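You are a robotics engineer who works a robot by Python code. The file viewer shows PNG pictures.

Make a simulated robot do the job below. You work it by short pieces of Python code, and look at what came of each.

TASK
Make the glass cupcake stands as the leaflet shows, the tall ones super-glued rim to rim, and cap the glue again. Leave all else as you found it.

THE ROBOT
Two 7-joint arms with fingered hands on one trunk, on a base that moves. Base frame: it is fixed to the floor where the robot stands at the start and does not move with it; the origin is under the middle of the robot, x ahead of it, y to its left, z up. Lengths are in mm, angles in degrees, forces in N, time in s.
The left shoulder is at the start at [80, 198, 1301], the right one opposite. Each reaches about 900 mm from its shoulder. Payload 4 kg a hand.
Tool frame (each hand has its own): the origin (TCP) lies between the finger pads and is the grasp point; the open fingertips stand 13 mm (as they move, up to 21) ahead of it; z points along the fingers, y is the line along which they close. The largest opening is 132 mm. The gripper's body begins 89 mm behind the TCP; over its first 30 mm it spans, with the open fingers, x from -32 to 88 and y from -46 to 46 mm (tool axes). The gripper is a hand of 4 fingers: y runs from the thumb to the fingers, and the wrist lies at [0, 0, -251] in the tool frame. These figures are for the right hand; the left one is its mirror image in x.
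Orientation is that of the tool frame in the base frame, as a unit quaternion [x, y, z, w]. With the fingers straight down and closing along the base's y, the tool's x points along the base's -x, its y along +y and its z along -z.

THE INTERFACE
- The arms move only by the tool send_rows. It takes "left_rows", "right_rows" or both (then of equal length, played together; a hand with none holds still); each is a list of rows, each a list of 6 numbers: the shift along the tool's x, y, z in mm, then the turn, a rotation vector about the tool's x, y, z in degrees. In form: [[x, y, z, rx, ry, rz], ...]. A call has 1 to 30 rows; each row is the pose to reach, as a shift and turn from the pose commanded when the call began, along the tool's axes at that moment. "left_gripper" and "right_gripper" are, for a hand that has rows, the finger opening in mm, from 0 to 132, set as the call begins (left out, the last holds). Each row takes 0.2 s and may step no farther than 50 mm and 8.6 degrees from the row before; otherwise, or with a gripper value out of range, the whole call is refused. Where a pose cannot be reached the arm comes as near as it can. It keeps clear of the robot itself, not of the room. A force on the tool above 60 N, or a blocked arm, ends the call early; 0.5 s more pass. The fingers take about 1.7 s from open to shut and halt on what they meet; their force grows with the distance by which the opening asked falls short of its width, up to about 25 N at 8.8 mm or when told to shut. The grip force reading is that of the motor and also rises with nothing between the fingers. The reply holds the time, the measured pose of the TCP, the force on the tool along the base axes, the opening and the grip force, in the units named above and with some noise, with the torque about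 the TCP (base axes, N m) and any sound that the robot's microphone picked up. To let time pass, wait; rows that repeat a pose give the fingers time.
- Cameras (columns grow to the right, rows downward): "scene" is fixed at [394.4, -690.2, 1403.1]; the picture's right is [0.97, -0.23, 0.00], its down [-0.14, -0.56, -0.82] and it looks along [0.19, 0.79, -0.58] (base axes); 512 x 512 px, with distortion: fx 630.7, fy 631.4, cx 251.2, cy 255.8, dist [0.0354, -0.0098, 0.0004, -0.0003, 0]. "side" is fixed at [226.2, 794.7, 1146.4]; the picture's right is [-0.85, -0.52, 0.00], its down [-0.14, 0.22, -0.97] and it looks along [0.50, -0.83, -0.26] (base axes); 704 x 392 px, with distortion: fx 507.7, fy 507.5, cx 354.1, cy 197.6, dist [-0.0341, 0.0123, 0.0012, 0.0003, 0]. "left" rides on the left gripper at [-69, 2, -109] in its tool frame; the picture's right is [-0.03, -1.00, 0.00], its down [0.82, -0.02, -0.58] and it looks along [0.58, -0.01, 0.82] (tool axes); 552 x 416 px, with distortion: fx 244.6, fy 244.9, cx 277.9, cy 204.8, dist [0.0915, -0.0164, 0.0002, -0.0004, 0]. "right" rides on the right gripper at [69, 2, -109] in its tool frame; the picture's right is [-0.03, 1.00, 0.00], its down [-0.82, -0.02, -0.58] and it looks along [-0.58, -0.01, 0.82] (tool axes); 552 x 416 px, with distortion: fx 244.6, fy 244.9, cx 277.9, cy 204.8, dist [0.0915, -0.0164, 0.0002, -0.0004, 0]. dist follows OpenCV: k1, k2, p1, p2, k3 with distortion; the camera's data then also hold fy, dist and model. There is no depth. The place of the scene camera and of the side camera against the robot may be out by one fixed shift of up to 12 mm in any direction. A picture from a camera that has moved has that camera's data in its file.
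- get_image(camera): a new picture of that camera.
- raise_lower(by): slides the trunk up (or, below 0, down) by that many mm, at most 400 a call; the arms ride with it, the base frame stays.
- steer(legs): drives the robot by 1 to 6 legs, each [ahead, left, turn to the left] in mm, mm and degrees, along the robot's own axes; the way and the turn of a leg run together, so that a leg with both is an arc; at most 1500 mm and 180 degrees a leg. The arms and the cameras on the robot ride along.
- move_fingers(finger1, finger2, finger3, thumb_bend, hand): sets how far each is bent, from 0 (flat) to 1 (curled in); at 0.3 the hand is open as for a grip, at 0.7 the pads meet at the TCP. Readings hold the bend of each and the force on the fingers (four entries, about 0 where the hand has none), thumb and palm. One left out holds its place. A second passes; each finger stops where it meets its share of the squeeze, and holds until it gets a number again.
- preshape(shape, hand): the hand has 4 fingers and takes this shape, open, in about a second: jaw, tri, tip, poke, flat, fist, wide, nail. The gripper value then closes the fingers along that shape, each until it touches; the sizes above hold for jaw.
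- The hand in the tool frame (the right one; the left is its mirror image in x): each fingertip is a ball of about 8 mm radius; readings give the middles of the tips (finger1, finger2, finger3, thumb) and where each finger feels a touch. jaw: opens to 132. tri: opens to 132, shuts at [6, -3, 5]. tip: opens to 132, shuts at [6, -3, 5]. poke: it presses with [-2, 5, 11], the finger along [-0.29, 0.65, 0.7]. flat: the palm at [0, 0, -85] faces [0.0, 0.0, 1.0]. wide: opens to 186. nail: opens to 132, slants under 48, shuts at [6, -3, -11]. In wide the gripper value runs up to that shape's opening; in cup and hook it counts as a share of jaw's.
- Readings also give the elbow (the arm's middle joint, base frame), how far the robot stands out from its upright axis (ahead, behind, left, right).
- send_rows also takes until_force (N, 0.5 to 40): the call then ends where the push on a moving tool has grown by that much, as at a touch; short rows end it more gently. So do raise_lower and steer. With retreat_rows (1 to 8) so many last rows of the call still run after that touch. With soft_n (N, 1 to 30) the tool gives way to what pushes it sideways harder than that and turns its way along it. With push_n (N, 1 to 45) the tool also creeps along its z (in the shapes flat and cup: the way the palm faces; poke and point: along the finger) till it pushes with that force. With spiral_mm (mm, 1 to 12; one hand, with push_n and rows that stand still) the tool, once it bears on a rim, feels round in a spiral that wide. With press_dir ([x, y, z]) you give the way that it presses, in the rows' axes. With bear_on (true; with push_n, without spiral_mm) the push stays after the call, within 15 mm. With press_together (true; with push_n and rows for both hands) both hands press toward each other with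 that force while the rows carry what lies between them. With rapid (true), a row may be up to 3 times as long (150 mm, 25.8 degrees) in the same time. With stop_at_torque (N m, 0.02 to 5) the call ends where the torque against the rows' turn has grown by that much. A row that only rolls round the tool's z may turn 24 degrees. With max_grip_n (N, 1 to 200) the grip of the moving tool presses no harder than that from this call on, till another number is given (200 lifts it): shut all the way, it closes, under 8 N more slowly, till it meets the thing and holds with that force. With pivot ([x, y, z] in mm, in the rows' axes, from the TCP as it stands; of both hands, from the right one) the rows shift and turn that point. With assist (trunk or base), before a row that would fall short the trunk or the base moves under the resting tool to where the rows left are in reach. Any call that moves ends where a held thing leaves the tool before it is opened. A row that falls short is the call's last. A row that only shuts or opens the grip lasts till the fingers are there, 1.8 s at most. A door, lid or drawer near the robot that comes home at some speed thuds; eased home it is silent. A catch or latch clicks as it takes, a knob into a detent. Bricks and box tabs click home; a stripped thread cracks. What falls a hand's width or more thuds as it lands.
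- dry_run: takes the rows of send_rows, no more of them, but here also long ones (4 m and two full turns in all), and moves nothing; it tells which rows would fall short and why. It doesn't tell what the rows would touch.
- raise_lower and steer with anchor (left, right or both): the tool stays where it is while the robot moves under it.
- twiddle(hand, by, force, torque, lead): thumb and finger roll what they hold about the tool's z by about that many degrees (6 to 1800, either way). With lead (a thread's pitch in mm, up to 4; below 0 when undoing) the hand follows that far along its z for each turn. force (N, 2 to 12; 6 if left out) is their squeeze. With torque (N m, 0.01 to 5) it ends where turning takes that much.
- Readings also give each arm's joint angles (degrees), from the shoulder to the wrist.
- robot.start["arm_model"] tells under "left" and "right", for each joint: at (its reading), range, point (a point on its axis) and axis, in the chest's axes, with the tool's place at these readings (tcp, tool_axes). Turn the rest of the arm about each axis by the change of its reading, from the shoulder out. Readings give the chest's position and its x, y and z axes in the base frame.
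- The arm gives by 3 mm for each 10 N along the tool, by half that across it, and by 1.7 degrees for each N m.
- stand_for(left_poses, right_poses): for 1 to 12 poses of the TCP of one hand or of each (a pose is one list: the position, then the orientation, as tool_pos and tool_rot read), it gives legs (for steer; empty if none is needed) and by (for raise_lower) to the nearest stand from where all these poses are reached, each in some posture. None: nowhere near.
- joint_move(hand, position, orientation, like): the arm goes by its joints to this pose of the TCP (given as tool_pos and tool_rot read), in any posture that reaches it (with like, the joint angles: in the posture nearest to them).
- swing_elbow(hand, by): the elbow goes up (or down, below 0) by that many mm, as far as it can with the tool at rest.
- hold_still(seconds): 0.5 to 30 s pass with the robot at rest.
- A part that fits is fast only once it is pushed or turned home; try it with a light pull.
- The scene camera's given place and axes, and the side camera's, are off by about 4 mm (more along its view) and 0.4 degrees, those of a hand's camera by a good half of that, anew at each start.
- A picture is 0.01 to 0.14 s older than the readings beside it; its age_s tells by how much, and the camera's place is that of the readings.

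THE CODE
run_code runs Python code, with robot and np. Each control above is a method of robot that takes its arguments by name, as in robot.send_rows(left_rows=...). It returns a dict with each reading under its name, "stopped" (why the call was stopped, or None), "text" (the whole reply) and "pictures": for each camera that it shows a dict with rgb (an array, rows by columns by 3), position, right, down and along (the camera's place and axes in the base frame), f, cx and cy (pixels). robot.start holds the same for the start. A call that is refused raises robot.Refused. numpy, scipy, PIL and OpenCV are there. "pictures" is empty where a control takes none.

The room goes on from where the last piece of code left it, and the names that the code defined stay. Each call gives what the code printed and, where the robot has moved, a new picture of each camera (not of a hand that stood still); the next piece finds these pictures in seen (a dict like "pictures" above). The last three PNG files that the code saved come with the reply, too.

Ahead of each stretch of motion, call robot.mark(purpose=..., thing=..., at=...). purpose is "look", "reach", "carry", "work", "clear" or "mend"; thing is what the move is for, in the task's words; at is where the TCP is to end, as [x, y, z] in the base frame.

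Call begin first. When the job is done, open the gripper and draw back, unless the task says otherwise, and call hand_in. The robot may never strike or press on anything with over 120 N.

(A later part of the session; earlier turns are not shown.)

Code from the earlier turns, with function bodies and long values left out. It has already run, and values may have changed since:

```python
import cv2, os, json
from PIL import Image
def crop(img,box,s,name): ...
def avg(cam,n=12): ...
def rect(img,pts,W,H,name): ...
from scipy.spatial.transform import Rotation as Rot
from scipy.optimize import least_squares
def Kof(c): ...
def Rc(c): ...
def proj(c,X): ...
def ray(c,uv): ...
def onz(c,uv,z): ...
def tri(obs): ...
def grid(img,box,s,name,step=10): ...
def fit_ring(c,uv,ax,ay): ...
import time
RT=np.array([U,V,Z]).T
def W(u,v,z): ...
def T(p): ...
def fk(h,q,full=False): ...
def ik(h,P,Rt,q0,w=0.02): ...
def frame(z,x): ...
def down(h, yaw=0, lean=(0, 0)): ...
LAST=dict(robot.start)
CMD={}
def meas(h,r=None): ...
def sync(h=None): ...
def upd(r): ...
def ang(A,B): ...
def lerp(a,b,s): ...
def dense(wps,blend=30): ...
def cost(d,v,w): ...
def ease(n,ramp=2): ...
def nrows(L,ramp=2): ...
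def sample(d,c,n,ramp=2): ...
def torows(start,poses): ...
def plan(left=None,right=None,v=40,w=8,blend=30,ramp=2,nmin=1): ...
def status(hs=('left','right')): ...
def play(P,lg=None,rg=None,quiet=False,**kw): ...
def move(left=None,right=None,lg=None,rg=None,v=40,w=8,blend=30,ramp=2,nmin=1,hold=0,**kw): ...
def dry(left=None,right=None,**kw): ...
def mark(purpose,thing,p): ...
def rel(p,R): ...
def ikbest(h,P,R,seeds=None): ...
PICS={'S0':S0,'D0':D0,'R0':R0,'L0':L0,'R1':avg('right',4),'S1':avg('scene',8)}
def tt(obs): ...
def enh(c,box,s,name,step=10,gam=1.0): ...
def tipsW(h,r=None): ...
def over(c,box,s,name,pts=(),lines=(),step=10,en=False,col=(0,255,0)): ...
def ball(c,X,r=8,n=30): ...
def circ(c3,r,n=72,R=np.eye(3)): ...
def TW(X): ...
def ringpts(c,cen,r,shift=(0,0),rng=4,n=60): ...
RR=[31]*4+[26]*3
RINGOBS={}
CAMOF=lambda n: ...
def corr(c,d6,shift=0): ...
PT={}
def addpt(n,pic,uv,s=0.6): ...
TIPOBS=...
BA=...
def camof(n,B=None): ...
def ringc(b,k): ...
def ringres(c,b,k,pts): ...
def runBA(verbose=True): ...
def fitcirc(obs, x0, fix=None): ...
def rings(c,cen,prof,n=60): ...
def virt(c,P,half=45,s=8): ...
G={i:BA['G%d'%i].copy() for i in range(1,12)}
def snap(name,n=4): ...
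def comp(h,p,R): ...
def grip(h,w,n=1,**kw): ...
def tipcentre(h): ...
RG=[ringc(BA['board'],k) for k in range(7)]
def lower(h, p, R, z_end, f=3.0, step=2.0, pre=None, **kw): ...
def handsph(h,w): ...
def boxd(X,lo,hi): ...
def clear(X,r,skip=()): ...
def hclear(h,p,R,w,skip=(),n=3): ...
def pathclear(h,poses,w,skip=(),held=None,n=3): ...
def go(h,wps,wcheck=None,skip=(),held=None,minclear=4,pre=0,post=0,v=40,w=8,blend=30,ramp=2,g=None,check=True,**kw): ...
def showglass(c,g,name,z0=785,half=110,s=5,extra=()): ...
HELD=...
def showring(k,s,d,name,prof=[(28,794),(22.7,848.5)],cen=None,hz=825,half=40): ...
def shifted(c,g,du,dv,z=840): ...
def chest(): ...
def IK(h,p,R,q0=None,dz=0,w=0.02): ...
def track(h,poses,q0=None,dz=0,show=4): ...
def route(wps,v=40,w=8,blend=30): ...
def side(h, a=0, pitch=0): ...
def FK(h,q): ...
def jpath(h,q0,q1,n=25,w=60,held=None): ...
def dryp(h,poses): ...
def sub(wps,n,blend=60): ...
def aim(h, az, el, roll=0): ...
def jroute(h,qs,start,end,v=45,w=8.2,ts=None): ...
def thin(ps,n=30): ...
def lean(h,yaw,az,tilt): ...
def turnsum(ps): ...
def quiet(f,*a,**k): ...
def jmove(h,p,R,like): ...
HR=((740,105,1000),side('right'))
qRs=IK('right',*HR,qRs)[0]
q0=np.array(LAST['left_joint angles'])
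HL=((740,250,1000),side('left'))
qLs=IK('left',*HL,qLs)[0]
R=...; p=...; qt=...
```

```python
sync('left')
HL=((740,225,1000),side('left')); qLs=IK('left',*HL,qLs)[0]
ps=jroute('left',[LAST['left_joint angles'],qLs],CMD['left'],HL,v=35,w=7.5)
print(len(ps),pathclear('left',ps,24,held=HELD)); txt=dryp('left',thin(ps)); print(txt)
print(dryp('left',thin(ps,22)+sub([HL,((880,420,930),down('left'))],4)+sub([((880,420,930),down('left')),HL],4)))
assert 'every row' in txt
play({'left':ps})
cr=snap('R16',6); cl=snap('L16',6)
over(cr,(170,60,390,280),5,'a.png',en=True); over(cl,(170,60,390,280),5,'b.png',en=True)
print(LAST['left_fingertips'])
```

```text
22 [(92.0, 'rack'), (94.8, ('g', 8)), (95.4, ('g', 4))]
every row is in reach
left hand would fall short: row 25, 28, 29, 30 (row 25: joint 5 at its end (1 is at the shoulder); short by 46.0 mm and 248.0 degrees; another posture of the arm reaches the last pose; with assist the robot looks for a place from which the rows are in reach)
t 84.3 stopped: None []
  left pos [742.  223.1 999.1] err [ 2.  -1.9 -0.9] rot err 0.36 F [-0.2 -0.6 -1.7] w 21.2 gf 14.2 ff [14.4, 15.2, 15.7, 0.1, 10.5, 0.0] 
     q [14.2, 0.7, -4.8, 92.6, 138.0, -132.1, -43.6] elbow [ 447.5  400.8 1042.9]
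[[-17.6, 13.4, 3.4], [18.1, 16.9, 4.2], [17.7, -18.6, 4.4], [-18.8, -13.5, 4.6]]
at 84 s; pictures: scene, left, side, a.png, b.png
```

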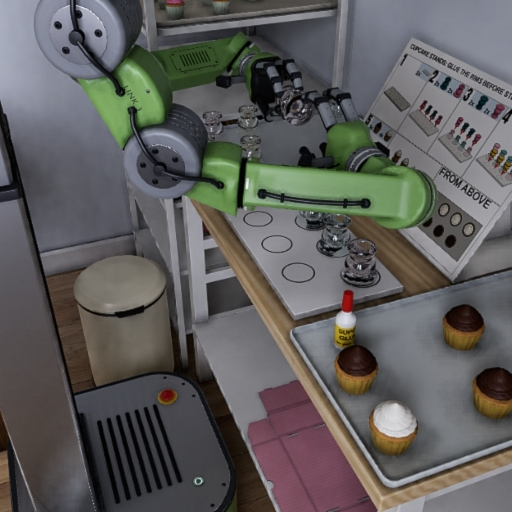

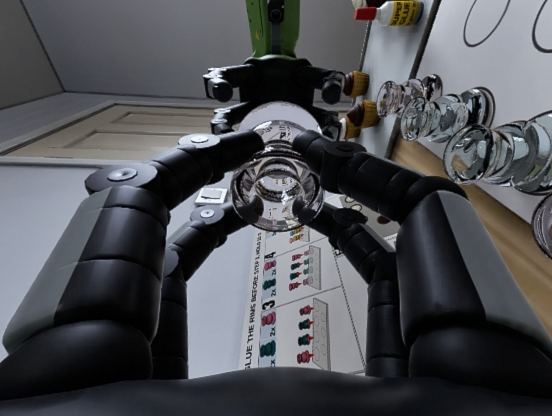

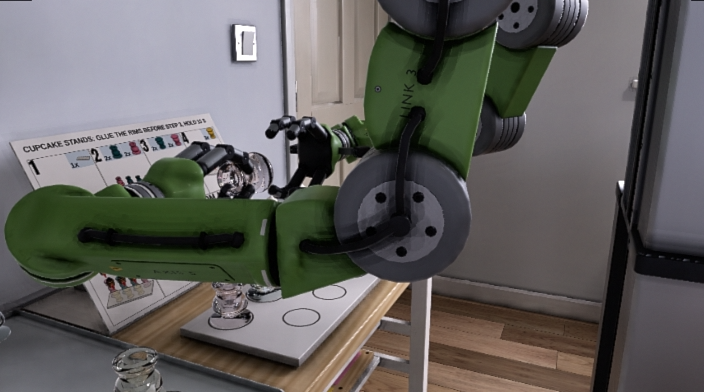

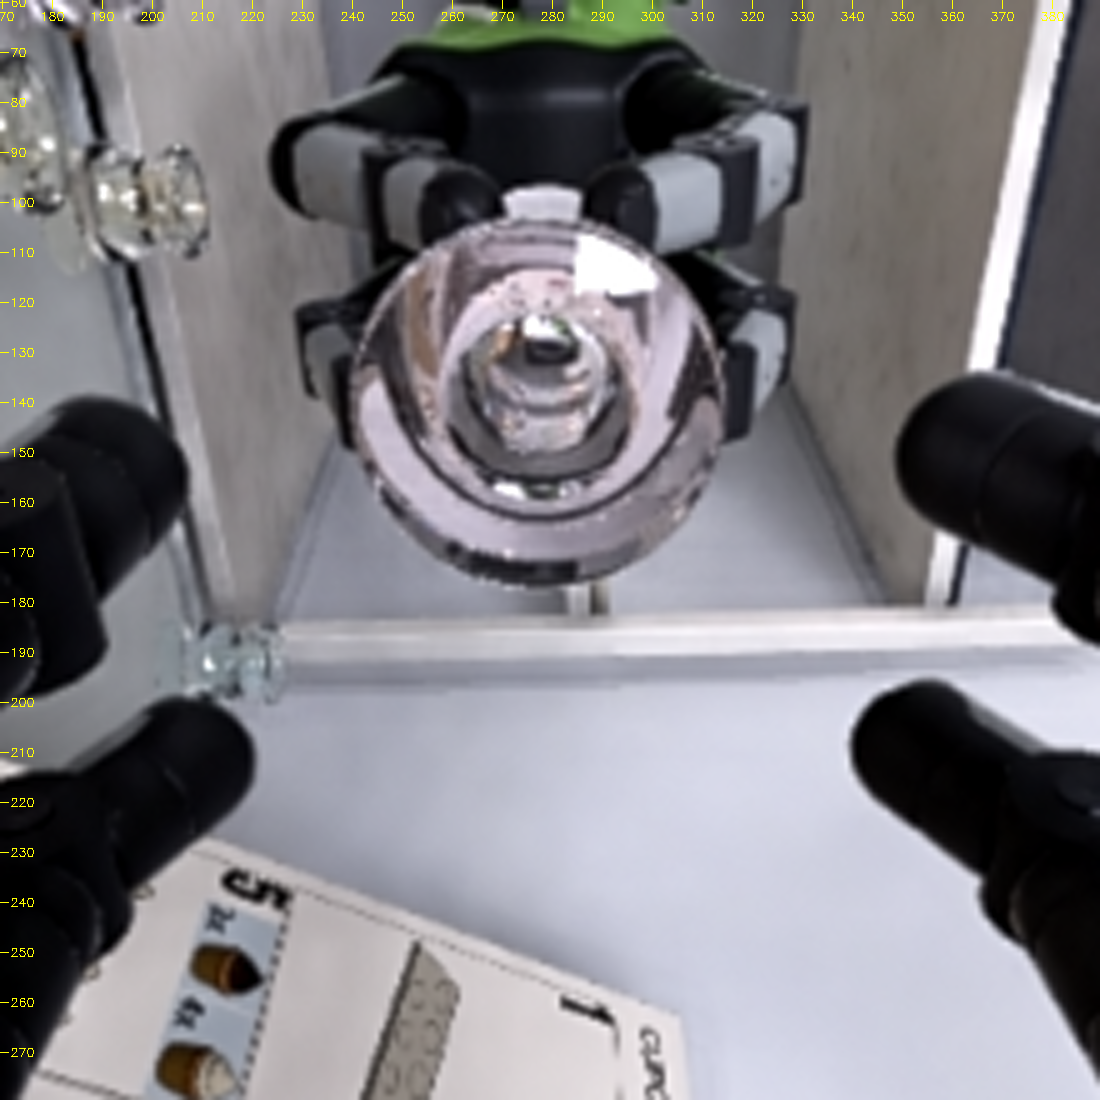

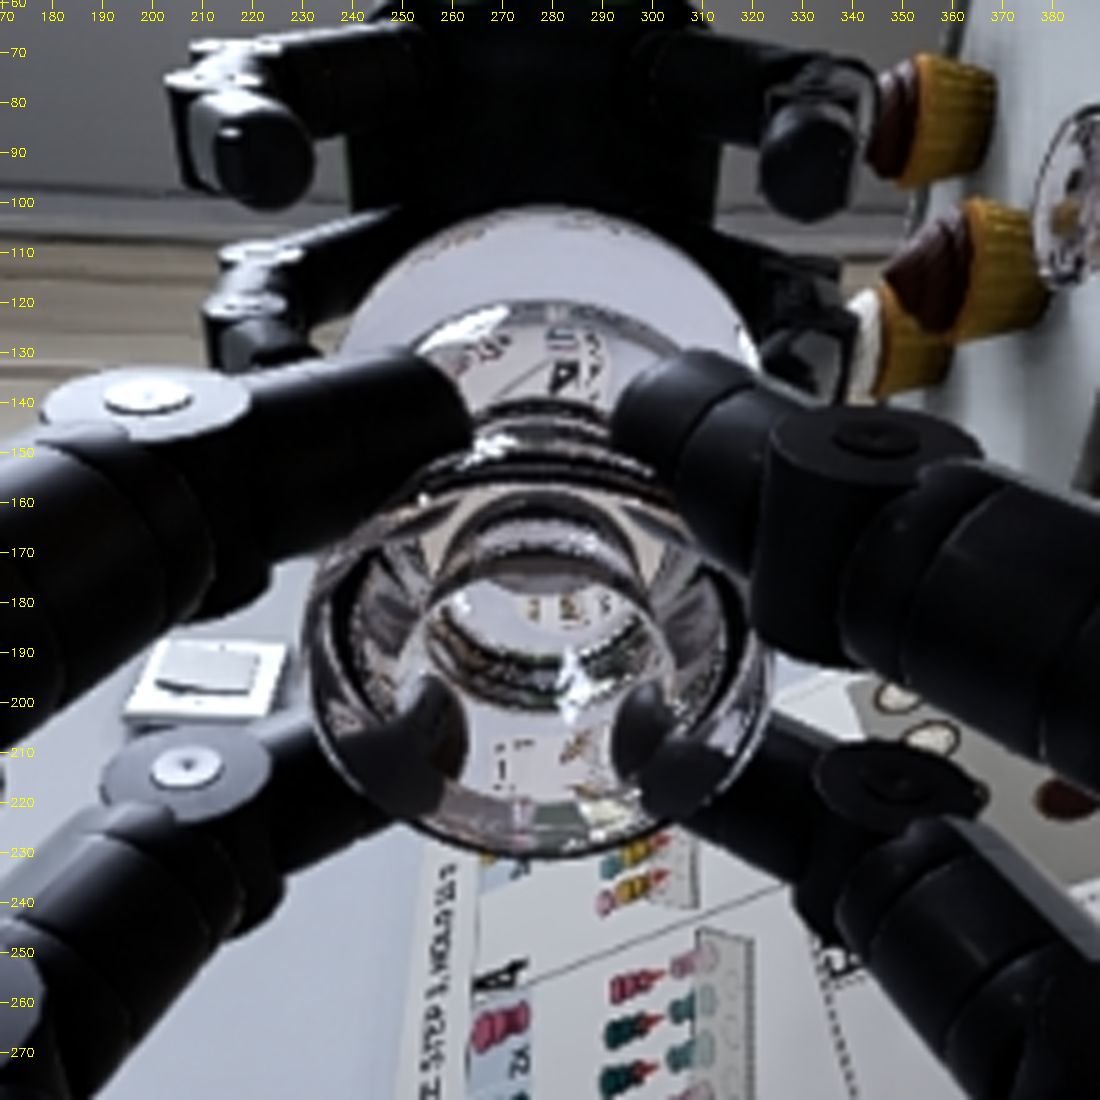

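```python
def toolcam(h,c=None):
    # camera in its tool frame, as given (mean over pictures)
    P=[];Rs=[]
    for n,q in PICS.items():
        if 'tool' in q and CAMOF(n)==h:
            p,R=q['tool'][h]; P.append((T(q['position'])-p)@R); Rs.append(Rot.from_matrix((Rc(q)@RT)@R))
    q=dict(PICS['L3' if h=='left' else 'R3']); M=Rot.concatenate(Rs).mean().as_matrix()
    q['position']=np.mean(P,0); q['right'],q['down'],q['along']=M
    print(h,np.mean(P,0),np.std(P,0),len(P)); return q
TC={h:toolcam(h) for h in('left','right')}
def tipedges(n,h,y):
    c=corr(TC[h],BA[h]); g=np.log(PICS[n]['f32'].mean(2)+8); out=[]
    for sx in(-18,18):
        for sy in(-1,1):
            X=np.array([sx,sy*y,5.]); cen=proj(c,X)[0]; b=ball(c,X,8,48)
            ax=cen-proj(c,X+[0,sy*13*(1-(2*y-16)/132),-16])[0]; ax/=np.linalg.norm(ax); pts=[]
            for q in b:
                d=q-cen; d/=np.linalg.norm(d)
                if d@ax<0.35: continue
                ts=np.arange(-8,8,.1); Q=q+np.outer(ts,d)
                v=cv2.remap(PICS[n]['f32'].mean(2),Q[:,0].astype(np.float32)[None],Q[:,1].astype(np.float32)[None],cv2.INTER_CUBIC)[0]
                gr=v[8:]-v[:-8]; i=np.argmax(gr)
                if gr[i]>12 and v[max(0,i-15)]<45: pts.append(Q[i+4])
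            if len(pts)>5: out.append((X,np.array(pts)))
    return out
TE=[]
for n,h,y in [('L3','left',63),('L8','left',36.3),('L14','left',36.3),('R3','right',74),('R15','right',44.3),('R16','right',44.3)]:
    e=tipedges(n,h,y); TE+=[(h,X,p) for X,p in e]; print(n,[len(p) for X,p in e])
def tipres(B,only=None):
    o=[]
    for h,X,p in TE:
        c=corr(TC[h],B[h]); Xv=X+np.array([np.sign(X[0])*B['tipv'][3],np.sign(X[1])*B['tipv'][1],B['tipv'][2]])
        o.append((np.linalg.norm(np.cross(Xv-c['position'],ray(c,p)),axis=1)-B['tipv'][0])/0.7)
    return np.concatenate(o+[(B['tipv']-[8,0,0,0])/[1,.7,1,.3]])
BA['tipv']=np.array([8.,0,0,0])
for n,ks in [('L4',(4,)),('L6',(2,1,6)),('L9',(1,0,5,6)),('L11',(0,4,5)),('L13',(4,)),('R3',(6,)),('R1',(3,6))]:
    c=camof(n); RINGOBS[n]=[ringpts(c,ringc(BA['board'],k),RR[k],rng=5,n=48) if k in ks else np.zeros((0,2)) for k in range(7)]
    print(n,[len(x) for x in RINGOBS[n]])
def runBA():
    names=sorted(set(RINGOBS)|{o[0] for v in PT.values() for o in v}|{o[0] for o in TIPOBS})
    for n in names:
        if n[0] in 'LR': BA.setdefault('p'+n,np.zeros(6))
    for n,o in PT.items():
        if n not in BA: BA[n]=T(tri([(camof(p),uv) for p,uv,s in o])[0])
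    dep=lambda n:[CAMOF(n),'common'] if n[0] in 'SD' else [CAMOF(n),'p'+n]
    bl=[('prior',['common','scene','side','left','right','board'],lambda B:np.r_[B['common']/6,B['scene']/[2.5,2.5,5,.25,.25,.25],B['side']/[2.5,2.5,5,.25,.25,.25],B['left']/[2,2,4,.2,.2,.2],B['right']/[2,2,4,.2,.2,.2],(B['board'][6]-1)/0.002])]
    for n in names:
        if n[0] in 'LR': bl.append(('p'+n,['p'+n],lambda B,n=n:B['p'+n]/[.5,.5,.5,.12,.12,.12]))
    for n,v in RINGOBS.items():
        if any(len(p)>3 for p in v): bl.append(('ring'+n,dep(n)+['board'],lambda B,n=n,v=v:np.concatenate([ringres(camof(n,B),B['board'],k,p[::2])/0.5 for k,p in enumerate(v) if len(p)>3])))
    for n,v in PT.items():
        def f(B,n=n,v=v):
            o=np.concatenate([(proj(camof(p,B),TW(B[n]))[0]-uv)/s for p,uv,s in v])
            if n[0]=='G': o=np.r_[o,(B[n][2]-B['zr'][0])/0.3]
            if n[0]=='b': o=np.r_[o,(B[n][2]-B['board'][2])/0.3]
            return o
        bl.append((n,list({k for p,_,_ in v for k in dep(p)})+[n]+(['zr'] if n[0]=='G' else ['board'] if n[0]=='b' else []),f))
    bl.append(('tips',['scene','side','common'],lambda B:np.concatenate([(proj(camof(p,B),X)[0]-uv)/s for p,X,uv,s in TIPOBS])))
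    bl.append(('tipedge',['left','right','tipv'],tipres))
    keys=list(BA); off=dict(zip(keys,np.r_[0,np.cumsum([len(BA[k]) for k in keys])])); N=sum(len(BA[k]) for k in keys)
    for it in range(5):
        H=np.eye(N)*1e-6; gr=np.zeros(N); rep={}
        for nm,ks,f in bl:
            r0=f(BA); rep[nm]=round(float(np.sqrt(np.mean(r0**2))),2); J=[];idx=[]
            for k in ks:
                for j in range(len(BA[k])):
                    B=dict(BA); B[k]=BA[k].copy(); e=1e-5 if (k=='board' and j==6) else 1e-3; B[k][j]+=e
                    J.append((f(B)-r0)/e); idx.append(off[k]+j)
            J=np.array(J).T; w=1/(1+(r0/2.5)**2) if nm!='prior' else np.ones(len(r0))
            H[np.ix_(idx,idx)]+=J.T@(J*w[:,None]); gr[idx]+=J.T@(w*r0)
        dx=-np.linalg.solve(H,gr)
        for k in keys: BA[k]=BA[k]+dx[off[k]:off[k]+len(BA[k])]
    print(rep); sd=np.sqrt(np.diag(np.linalg.inv(H)))
    with np.printoptions(precision=2):
        for k in keys: print(k,BA[k],'+-',sd[off[k]:off[k]+len(BA[k])] if k in('left','right','board') else '')
t0=time.time(); runBA(); print(time.time()-t0)
```

```text
left [ -68.4    1.8 -109.4] [0.9 0.7 1.3] 12
right [  70.3    1.4 -108.3] [0.9 0.9 0.5] 2
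L3 [18, 18, 18, 17]
L8 [18, 18, 18, 18]
L14 [18, 18, 18, 17]
R3 [18, 18, 15, 16]
R15 [18, 18, 17, 19]
R16 [19, 19, 17, 19]
L4 [0, 0, 0, 0, 21, 0, 0]
L6 [0, 26, 31, 0, 0, 0, 7]
L9 [25, 31, 0, 0, 0, 12, 7]
L11 [25, 0, 0, 0, 6, 4, 0]
L13 [0, 0, 0, 0, 0, 0, 0]
R3 [0, 0, 0, 0, 0, 0, 0]
R1 [0, 0, 0, 0, 0, 0, 31]
{'prior': 0.82, 'pL11': 0.78, 'pL13': 0.0, 'pL2': 0.38, 'pL3': 0.65, 'pL4': 0.37, 'pL6': 0.78, 'pL9': 1.26, 'pR1': 0.3, 'pR3': 0.1, 'ringS2': 0.22, 'ringD0': 0.26, 'ringL2': 0.3, 'ringL3': 0.2, 'ringL4': 0.18, 'ringL6': 0.8, 'ringL9': 1.09, 'ringL11': 0.66, 'ringR1': 0.26, 'G1': 0.94, 'G2': 0.42, 'G3': 0.0, 'G4': 0.57, 'G5': 0.0, 'G6': 0.35, 'G7': 0.24, 'G8': 0.48, 'G9': 0.3, 'G10': 0.14, 'G11': 0.15, 'bFL': 0.75, 'bBL': 0.78, 'bFR': 0.82, 'bBR': 0.53, 'cW1': 0.49, 'cC1': 0.47, 'cC3': 0.34, 'cC2': 0.01, 'glue': 0.01, 'tips': 0.53, 'tipedge': 0.38}
common [ 7.04 -4.32  3.2 ] +- 
scene [ 1.62 -0.55 -5.83 -0.08  0.3  -0.43] +- 
side [-0.12  0.84 -1.09  0.05  0.13 -0.07] +- 
left [ 0.27  2.    7.53  0.06 -0.11 -0.03] +- [0.19 0.41 0.54 0.09 0.07 0.06]
right [ 0.64  3.18 -3.    0.12  0.23  0.04] +- [0.31 0.5  0.56 0.14 0.11 0.06]
board [715.77  95.94 793.18   0.23  30.97  25.96   1.  ] +- [0.37 0.3  0.55 0.06 0.05 0.06 0.  ]
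pL3 [-0.02  0.15 -0.2  -0.03  0.06 -0.17] +- 
pR3 [ 0.06 -0.04  0.   -0.01 -0.02  0.01] +- 
pR1 [ 0.22 -0.04  0.07 -0.   -0.02  0.07] +- 
pL2 [ 0.04  0.11  0.24 -0.04 -0.08 -0.02] +- 
G1 [631.18 372.01 839.67] +- 
G2 [652.96 462.14 839.61] +- 
G3 [708.18 571.87 839.63] +- 
G4 [743.05 415.29 839.58] +- 
G5 [796.88 574.31 839.63] +- 
G6 [816.93 496.9  839.62] +- 
G7 [892.62 542.28 839.65] +- 
G8 [854.72 390.47 839.59] +- 
G9 [964.82 421.72 839.67] +- 
G10 [1033.62  569.17  839.61] +- 
G11 [1042.9   402.46  839.64] +- 
bFL [620.76 279.93 793.15] +- 
bBL [808.84 280.06 793.  ] +- 
bFR [622.53 -89.47 793.1 ] +- 
bBR [810.46 -87.77 793.28] +- 
cW1 [ 638.77 -334.86  850.14] +- 
cC1 [ 643.75 -236.83  849.34] +- 
cC3 [ 787.74 -332.61  848.7 ] +- 
cC2 [ 824.04 -215.75  848.92] +- 
glue [ 665.   -165.51  879.28] +- 
zr [839.63] +- 
tipv [ 7.83 -0.48 -0.12  0.21] +- 
pL11 [-0.18 -0.26 -0.74 -0.03 -0.11  0.04] +- 
pL13 [0. 0. 0. 0. 0. 0.] +- 
pL4 [-0.1   0.26 -0.06  0.05  0.04  0.06] +- 
pL6 [-0.44  0.63 -0.03  0.12 -0.04  0.04] +- 
pL9 [ 1.04 -0.29  1.05 -0.02  0.09 -0.03] +- 
3.7515709400177
at 84 s; pictures: none, as the robot has not moved
```

```python
def gcirc(base,ax,r,h,n=80):
    ax=np.array(ax,float);ax/=np.linalg.norm(ax); a=np.cross(ax,[1,0.01,0.02]);a/=np.linalg.norm(a); b=np.cross(ax,a)
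    t=np.linspace(0,2*np.pi,n,endpoint=False)
    return np.array(base)+ax*h+r*(np.outer(np.cos(t),a)+np.outer(np.sin(t),b))
def cdist(c,pts,cen,ax,r):
    # px distance of points from a projected circle (+ outside)
    d=T(np.atleast_2d(ray(c,pts))); o=T(c['position']); t=((cen-o)@ax)/(d@ax); X=o+d*t[:,None]-cen
    rad=np.linalg.norm(X,axis=1); Y=cen+X/rad[:,None]*r; tg=np.cross(ax,X/rad[:,None])
    a=proj(c,TW(Y)); tt_=proj(c,TW(Y+0.1*tg))-a; tt_/=np.linalg.norm(tt_,axis=1)[:,None]; e=np.array(pts)-a
    return np.abs(e[:,0]*tt_[:,1]-e[:,1]*tt_[:,0])*np.sign(rad-r)
def fitglass(obs,base,ax,sp=4,sa=6):
    # obs: (cam, r, h, pts)
    ax=np.array(ax,float); a=np.cross(ax,[1,0.01,0.02]);a/=np.linalg.norm(a); b=np.cross(ax,a)
    def un(x):
        n=ax+np.radians(x[3])*a+np.radians(x[4])*b; n/=np.linalg.norm(n); return np.array(base)+ax*44+x[:3]-n*44,n
    def f(x):
        B,n=un(x); return np.r_[np.concatenate([cdist(c,p,B+n*h,n,r) for c,r,h,p in obs])/0.7,x[:3]/sp,x[3:]/sa]
    s=least_squares(f,np.zeros(5),loss='soft_l1'); B,n=un(s.x); print('fit shift',s.x,'rms %.2f'%np.sqrt(np.mean(s.fun**2))); return B,n
def gshow(c,B,n,box,s,name,prof=((28.3,1),(22.7,55.5))):
    return over(c,box,s,name,lines=[proj(c,TW(gcirc(B,n,r,h))) for r,h in prof],en=True)
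cr=camof('R16');cl=camof('L16')
p,R=meas('left'); tc=tipcentre('left'); print(tc)
B0=p+R@np.r_[tc[:2],50]; n0=-R[:,2]
B,n=fitglass([(cr,28.3,1,[(239.8,141),(315,140),(277,103),(277,177),(250,166),(304,166),(250,114),(304,114)]),
 (cl,28.3,1,[(278,100.5),(250,113.5),(310,113.5),(240,128),(320,128)]),(cl,22.7,55.5,[(229.5,191),(325,191),(278,231.7),(245,221),(310,220.5)])],B0,n0)
print(B,n,'in left tool',(B-p)@R,n@R)
Image.fromarray(np.hstack([gshow(cr,B,n,(210,70,350,250),5,None),gshow(cl,B,n,(210,70,350,250),5,None)])).save('a.png')
```

```text
[ 1.7 -0.8 24. ]
fit shift [ 1.9 -0.8  1.4 -1.3 -4. ] rms 1.46
[742.5 172.4 998.6] [0.1 1.  0. ] in left tool [ 0.6 -0.4 50.7] [ 0.1  0.  -1. ]
at 84 s; pictures: a.png
```

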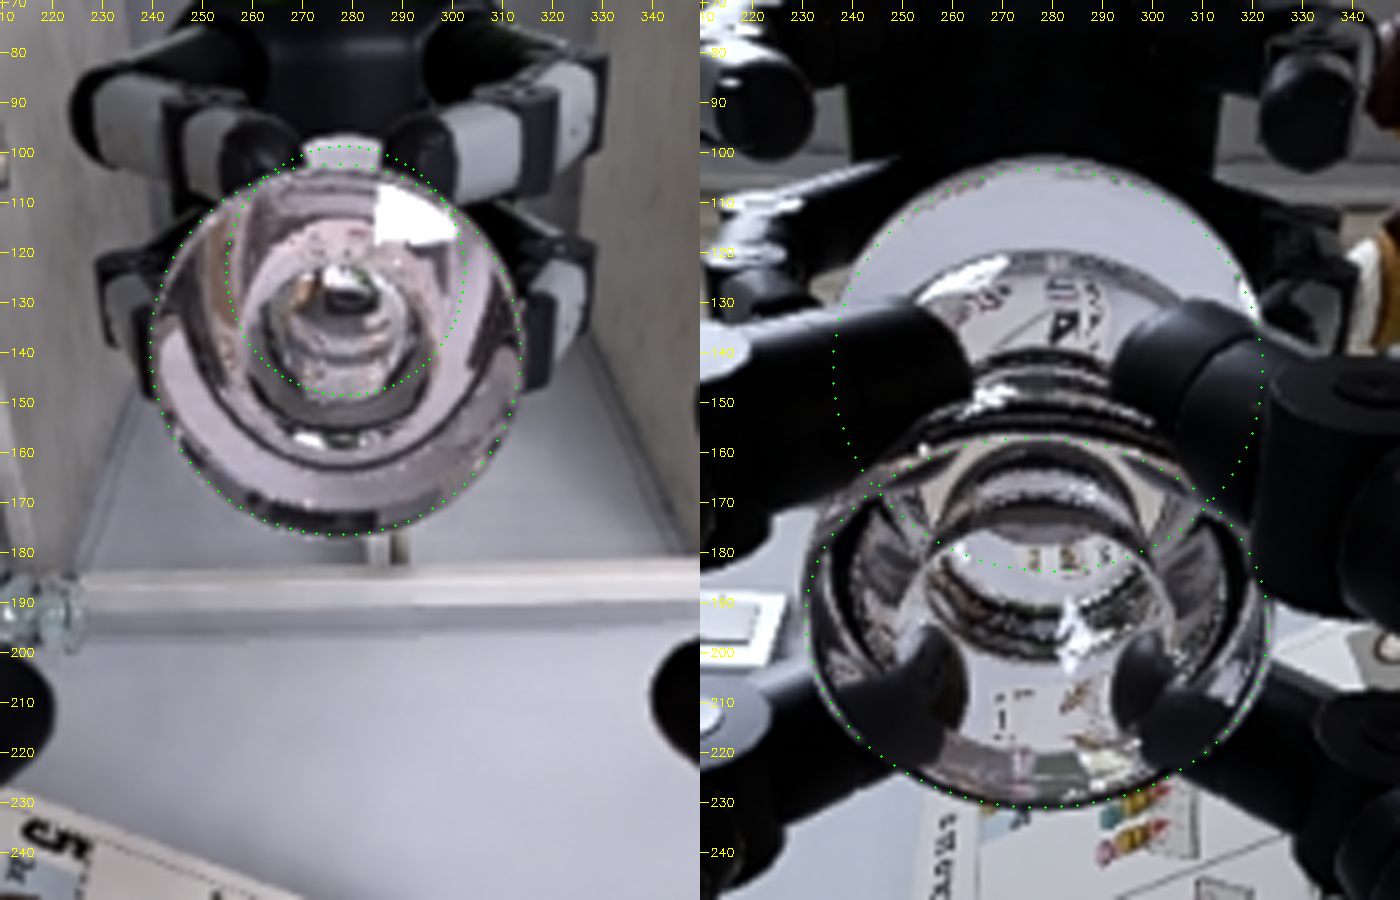

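```python
tgt=np.array([742.6,180,998.8]); RH=Rot.from_euler('z',-1.5,degrees=True).as_matrix()@side('right')
mark('reach','pink glass',tgt)
go('right',[comp('right',tgt,RH)],v=22,quiet=False)
grip('right',4,max_grip_n=14); print(LAST['right_touch']); status(('left',)); print(tipcentre('right'),LAST['left_fingertips'])
cr=snap('R17'); over(cr,(150,90,410,310),4,'a.png',en=True)
```

```text
6 rows; clearance [(72.3, ('glue', 0)), (82.9, ('g', 1)), (82.9, ('g', 6))] | every row is in reach
t 85.9 stopped: None []
  right pos [741.4 180.3 999.2] err [-0.6 -0.   0. ] rot err 0.32 F [-1.  -0.9 -0.4] w 72.0 gf 0.0 ff [0.0, 0.1, 0.0, 0.0, 0.0, 0.0] 
     q [12.7, -13.5, 20.6, 79.1, 133.8, -126.3, -49.3] elbow [ 441.5   -4.6 1056.8]
t 87.8 stopped: None []
  right pos [741.2 180.9 999. ] err [-0.8  0.5 -0.2] rot err 0.32 F [-0.5  2.8  0.2] w 33.7 gf 13.5 ff [4.9, 5.3, 4.8, 0.1, 6.4, 0.0] 
     q [12.6, -13.6, 20.6, 79.1, 133.6, -126.1, -49.3] elbow [ 441.5   -4.6 1056.8]
   tips [[17.7, 22.1, 4.2], [-18.2, 22.4, 5.5], [-18.5, -25.0, 4.3], [19.4, -24.9, 4.9]]
[[16.8, 22.9, -1.5], [-16.9, 24.0, -3.2], [-16.0, -23.6, -3.6], [14.8, -23.0, -3.4]]
t 87.8 stopped: None []
  left pos [ 742.   222.6 1000.9] err [ 2.  -2.4  0.9] rot err 0.33 F [ 0.1 -3.4  1.1] w 21.0 gf 14.5 ff [14.3, 16.1, 15.3, 0.0, 10.1, 0.0] 
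     q [14.1, 0.8, -4.8, 92.6, 138.0, -131.9, -43.6] elbow [ 446.2  398.  1046.9]
[-0.  -1.7 30. ] [[-17.6, 13.4, 3.4], [18.1, 16.9, 4.2], [17.7, -18.6, 4.4], [-18.8, -13.5, 4.6]]
at 88 s; pictures: scene, right, side, a.png
```

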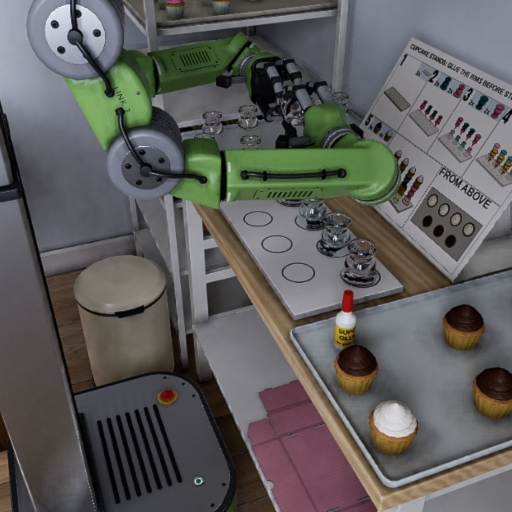

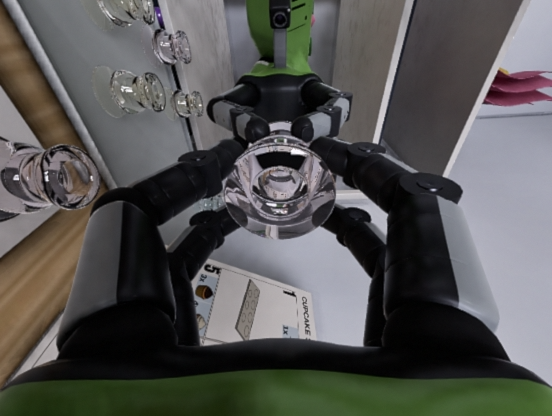

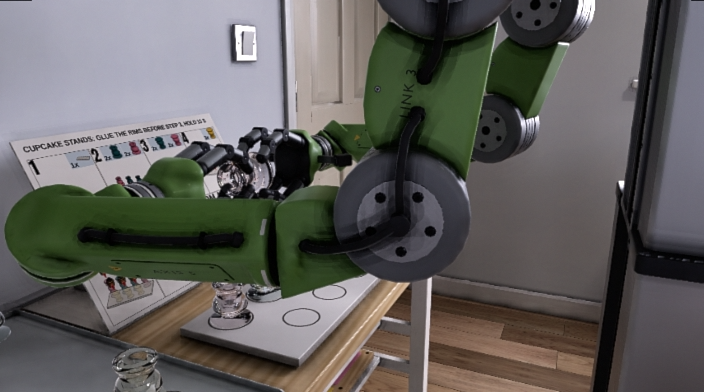

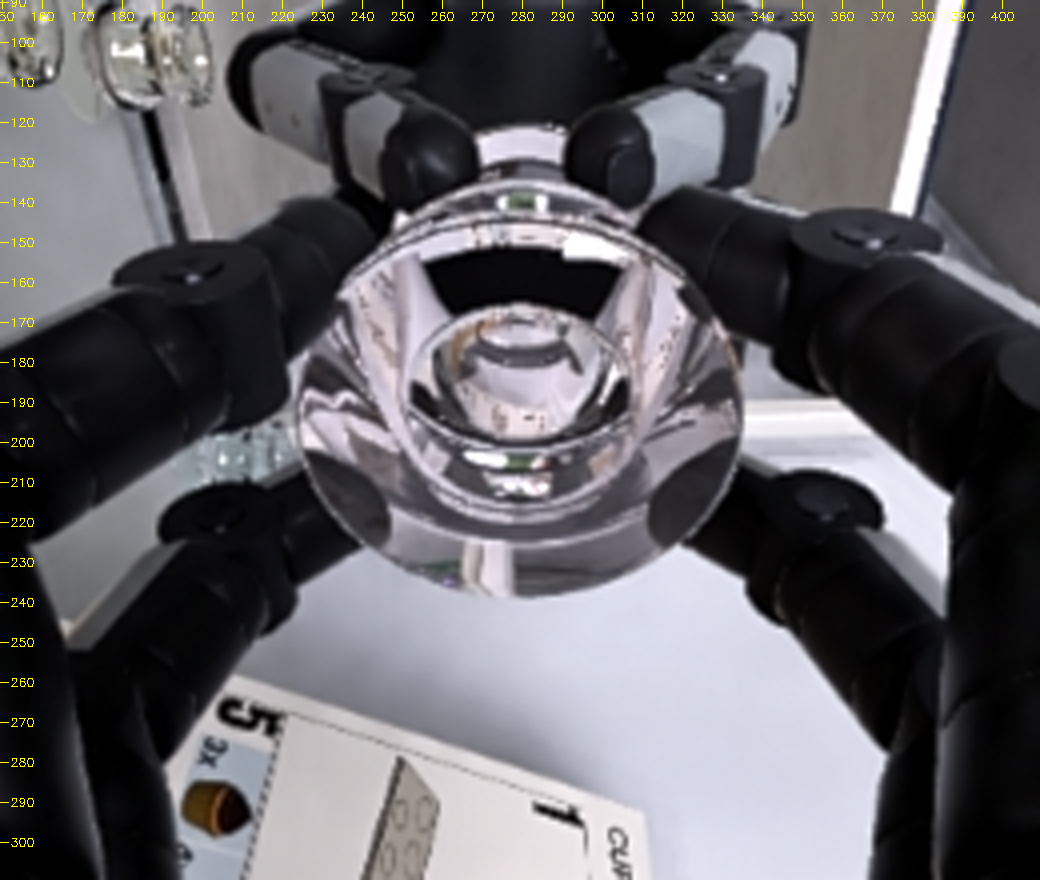

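```python
mark('clear','pink glass',(742,270,1000))
grip('left',56); status(('right',)); print(LAST['right_fingertips'],LAST['right_touch'],tipcentre('right'))
cr=snap('R18'); over(cr,(150,90,410,310),4,'a.png',en=True)
def both(wl=None,wr=None,lg=None,rg=None,v=40,w=7.8,blend=40,heldL=None,heldR=None,skipL=(),skipR=(),send=True,minclear=4,delayL=0,delayR=0,bl=None,br=None,**kw):
    D={}
    for h,wp,b,dl in (('left',wl,bl,delayL),('right',wr,br,delayR)):
        if wp is not None:
            d=dense([CMD[h]]+list(wp),b or blend); c=cost(d,v,w); D[h]=(d,c,dl)
    n=max(nrows(c[-1])+dl for d,c,dl in D.values())
    P={h:[CMD[h]]*dl+sample(d,c,n-dl) for h,(d,c,dl) in D.items()}
    ok=True; wd={'left':lg if lg is not None else LAST['left_width'],'right':rg if rg is not None else LAST['right_width']}
    for h in P:
        cl=pathclear(h,P[h],wd[h],skipL if h=='left' else skipR,heldL if h=='left' else heldR); print(h,n,'rows',cl); ok&=cl[0][0]>=minclear
    dm=[]
    for i in range(n):
        X=[]
        for h,hd in(('left',heldL),('right',heldR)):
            p,R=P[h][i] if h in P else CMD[h]; S=handsph(h,wd[h]); S=S if hd is None else np.vstack([S,hd]); X.append((p+S[:,:3]@R.T,S[:,3]))
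        dm.append((np.linalg.norm(X[0][0][:,None]-X[1][0][None],axis=2)-X[0][1][:,None]-X[1][1][None]).min())
    print('hand to hand',np.round(dm[:5]),'min after',np.round(min(dm[min(4,n-1):])))
    txt=robot.dry_run(**{h+'_rows':torows(CMD[h],thin(P[h])) for h in P})['text']; txt=[l for l in txt.split('\n') if 'fingertips' not in l]; print(txt)
    ok&='every row' in txt[0]
    if send:
        assert ok
        return play(P,lg,rg,**kw)
    return P
HELDR=np.array([[0,0,42,12],[14,0,42,9],[-14,0,42,9],[0,14,42,9],[0,-14,42,9],[0,0,16,25],[20,0,-4,9],[-20,0,-4,9]],float)
PARK={k:np.array([852,RG[k][1],783.5]) for k in range(4)}
g=G[3]; R3=lean('left',0,90,5); Rr=down('right')
wl=[((742,275,1000),side('left')),((712,540,925),R3),(np.r_[g[:2],835]-R3[:,2]*40,R3)]
wr=[((741,150,1000),RH),((852,-30,930),Rr),((852,-38,852),Rr)]
P=both(wl,wr,heldR=HELDR,send=False,blend=35)
```

```text
t 89.8 stopped: None []
  left pos [ 742.2  222.4 1000.9] err [ 2.2 -2.6  0.9] rot err 0.22 F [0.2 0.2 0.1] w 56.0 gf 0.1 ff [0.0, 0.0, 0.0, 0.0, 0.0, 0.0] 
     q [14.0, 0.8, -4.8, 92.6, 137.9, -131.8, -43.6] elbow [ 446.2  398.  1046.9]
   tips [[-18.2, 35.9, 4.1], [17.8, 36.5, 6.3], [18.0, -36.1, 5.6], [-16.8, -36.2, 4.7]]
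t 89.8 stopped: None []
  right pos [741.3 180.  999.1] err [-0.7 -0.3 -0.1] rot err 0.32 F [ 0.1  0.3 -0.5] w 32.7 gf 14.5 ff [13.2, 12.4, 13.3, 0.0, 12.1, 0.1] 
     q [12.7, -13.6, 20.6, 79.1, 133.7, -126.2, -49.2] elbow [ 441.5   -4.6 1056.8]
[[18.2, 20.7, 3.7], [-17.6, 21.4, 4.1], [-18.4, -21.0, 3.6], [19.1, -23.3, 3.6]] [[15.3, 21.1, 3.1], [-15.7, 23.8, -1.3], [-15.9, -21.3, 2.4], [16.2, -21.3, -3.6]] [ 0.8 -0.9 28.3]
left 17 rows [(4.2, 'rack'), (22.5, ('g', 3)), (51.5, ('g', 2))]
right 17 rows [(12.0, 'table'), (31.7, 'leaflet'), (40.3, ('g', 1))]
hand to hand [ 17.  56.  98. 129. 160.] min after 160.0
['every row is in reach']
at 90 s; pictures: scene, left, side, a.png
```

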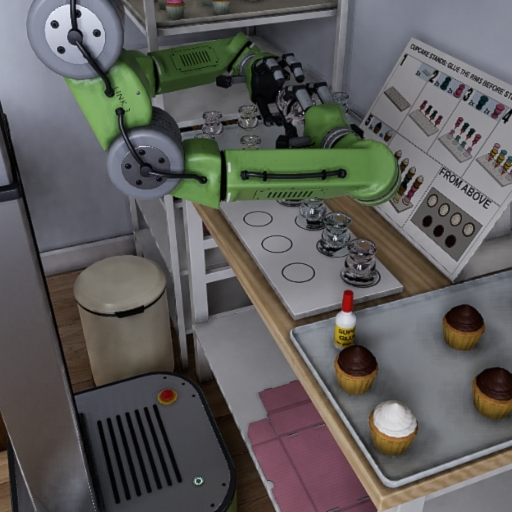

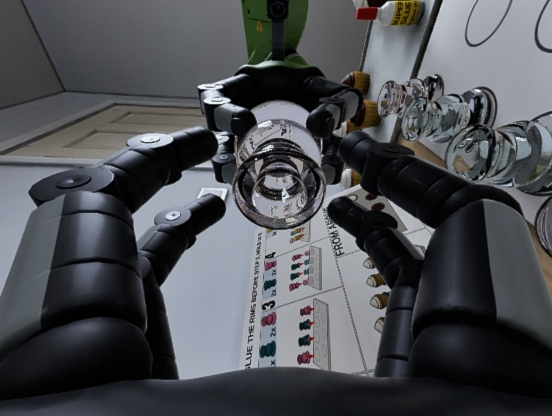

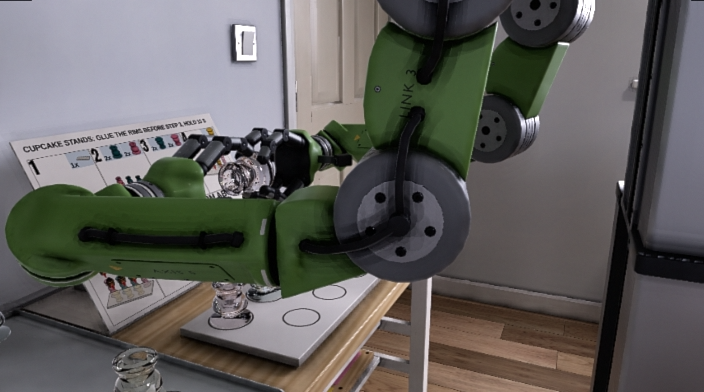

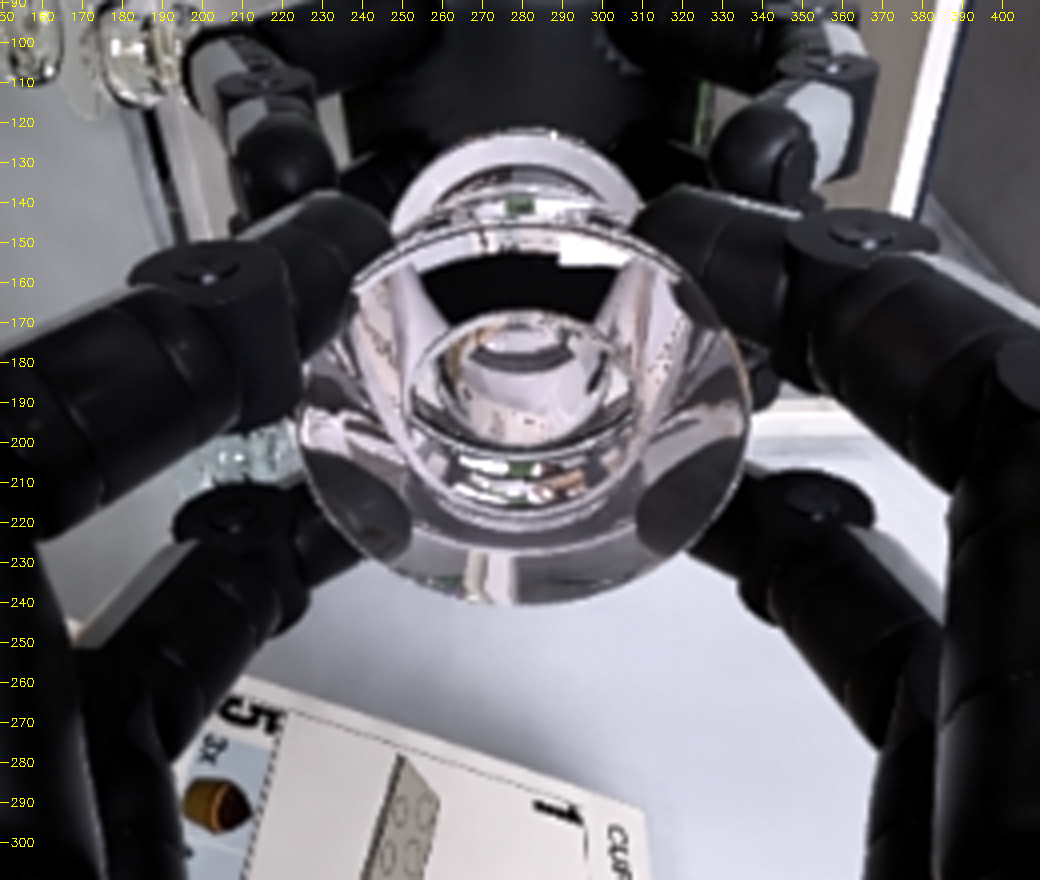

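```python
wl=[((742,270,1000),side('left')),((720,470,935),R3),(np.r_[g[:2],835]-R3[:,2]*85,R3),(np.r_[g[:2],835]-R3[:,2]*40,R3)]
mark('carry','pink glass',(852,-38,834))
both(wl,wr,heldR=HELDR,blend=35,minclear=10)
print(LAST['right_fingertips'],tipcentre('right'))
cr=snap('R19'); cl=snap('L19'); showglass(cl,g,'a.png'); over(cr,(150,70,410,290),4,'b.png',en=True)
s=snap('S19',6); d=snap('D19',6)
p,R=meas('right'); B=p+R@[0.8,-0.9,-8.5]; n=R[:,2]
ims=[]
for c in(s,d):
    q=proj(c,W(*(p+[0,0,-25])))[0].astype(int); ims.append(gshow(c,B,n,(q[0]-40,q[1]-40,q[0]+40,q[1]+40),8,None))
Image.fromarray(np.hstack(ims)).save('c.png')
```

```text
left 18 rows [(22.5, ('g', 3)), (22.9, 'rack'), (51.5, ('g', 2))]
right 18 rows [(12.0, 'table'), (31.7, 'leaflet'), (40.3, ('g', 1))]
hand to hand [ 17.  56.  90. 114. 140.] min after 140.0
['every row is in reach']
t 94.0 stopped: None []
  left pos [712.2 569.9 874.9] err [4.3 1.3 0.1] rot err 0.19 F [ 0.3  0.1 -0.1] w 56.1 gf 0.0 ff [0.0, 0.1, 0.0, 0.1, 0.1, 0.0] 
     q [28.0, -5.6, 8.1, 106.5, 46.0, -135.1, -69.3] elbow [ 442.5  404.9 1060.8]
  right pos [850.4 -36.3 851.1] err [-1.6  1.7 -0.9] rot err 0.30 F [ 0.  -0.6  0. ] w 32.8 gf 14.5 ff [16.4, 15.3, 16.6, 0.0, 13.3, 0.1] 
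     q [4.8, 15.3, -0.4, 86.3, 44.8, -126.7, -49.6] elbow [ 545.7  -12.9 1078.3]
[[18.2, 20.7, 3.7], [-17.7, 21.3, 4.3], [-18.4, -21.0, 3.6], [19.1, -23.3, 3.6]] [ 0.8 -0.9 28.3]
at 94 s; pictures: scene, right, left, side, a.png, b.png, c.png
```

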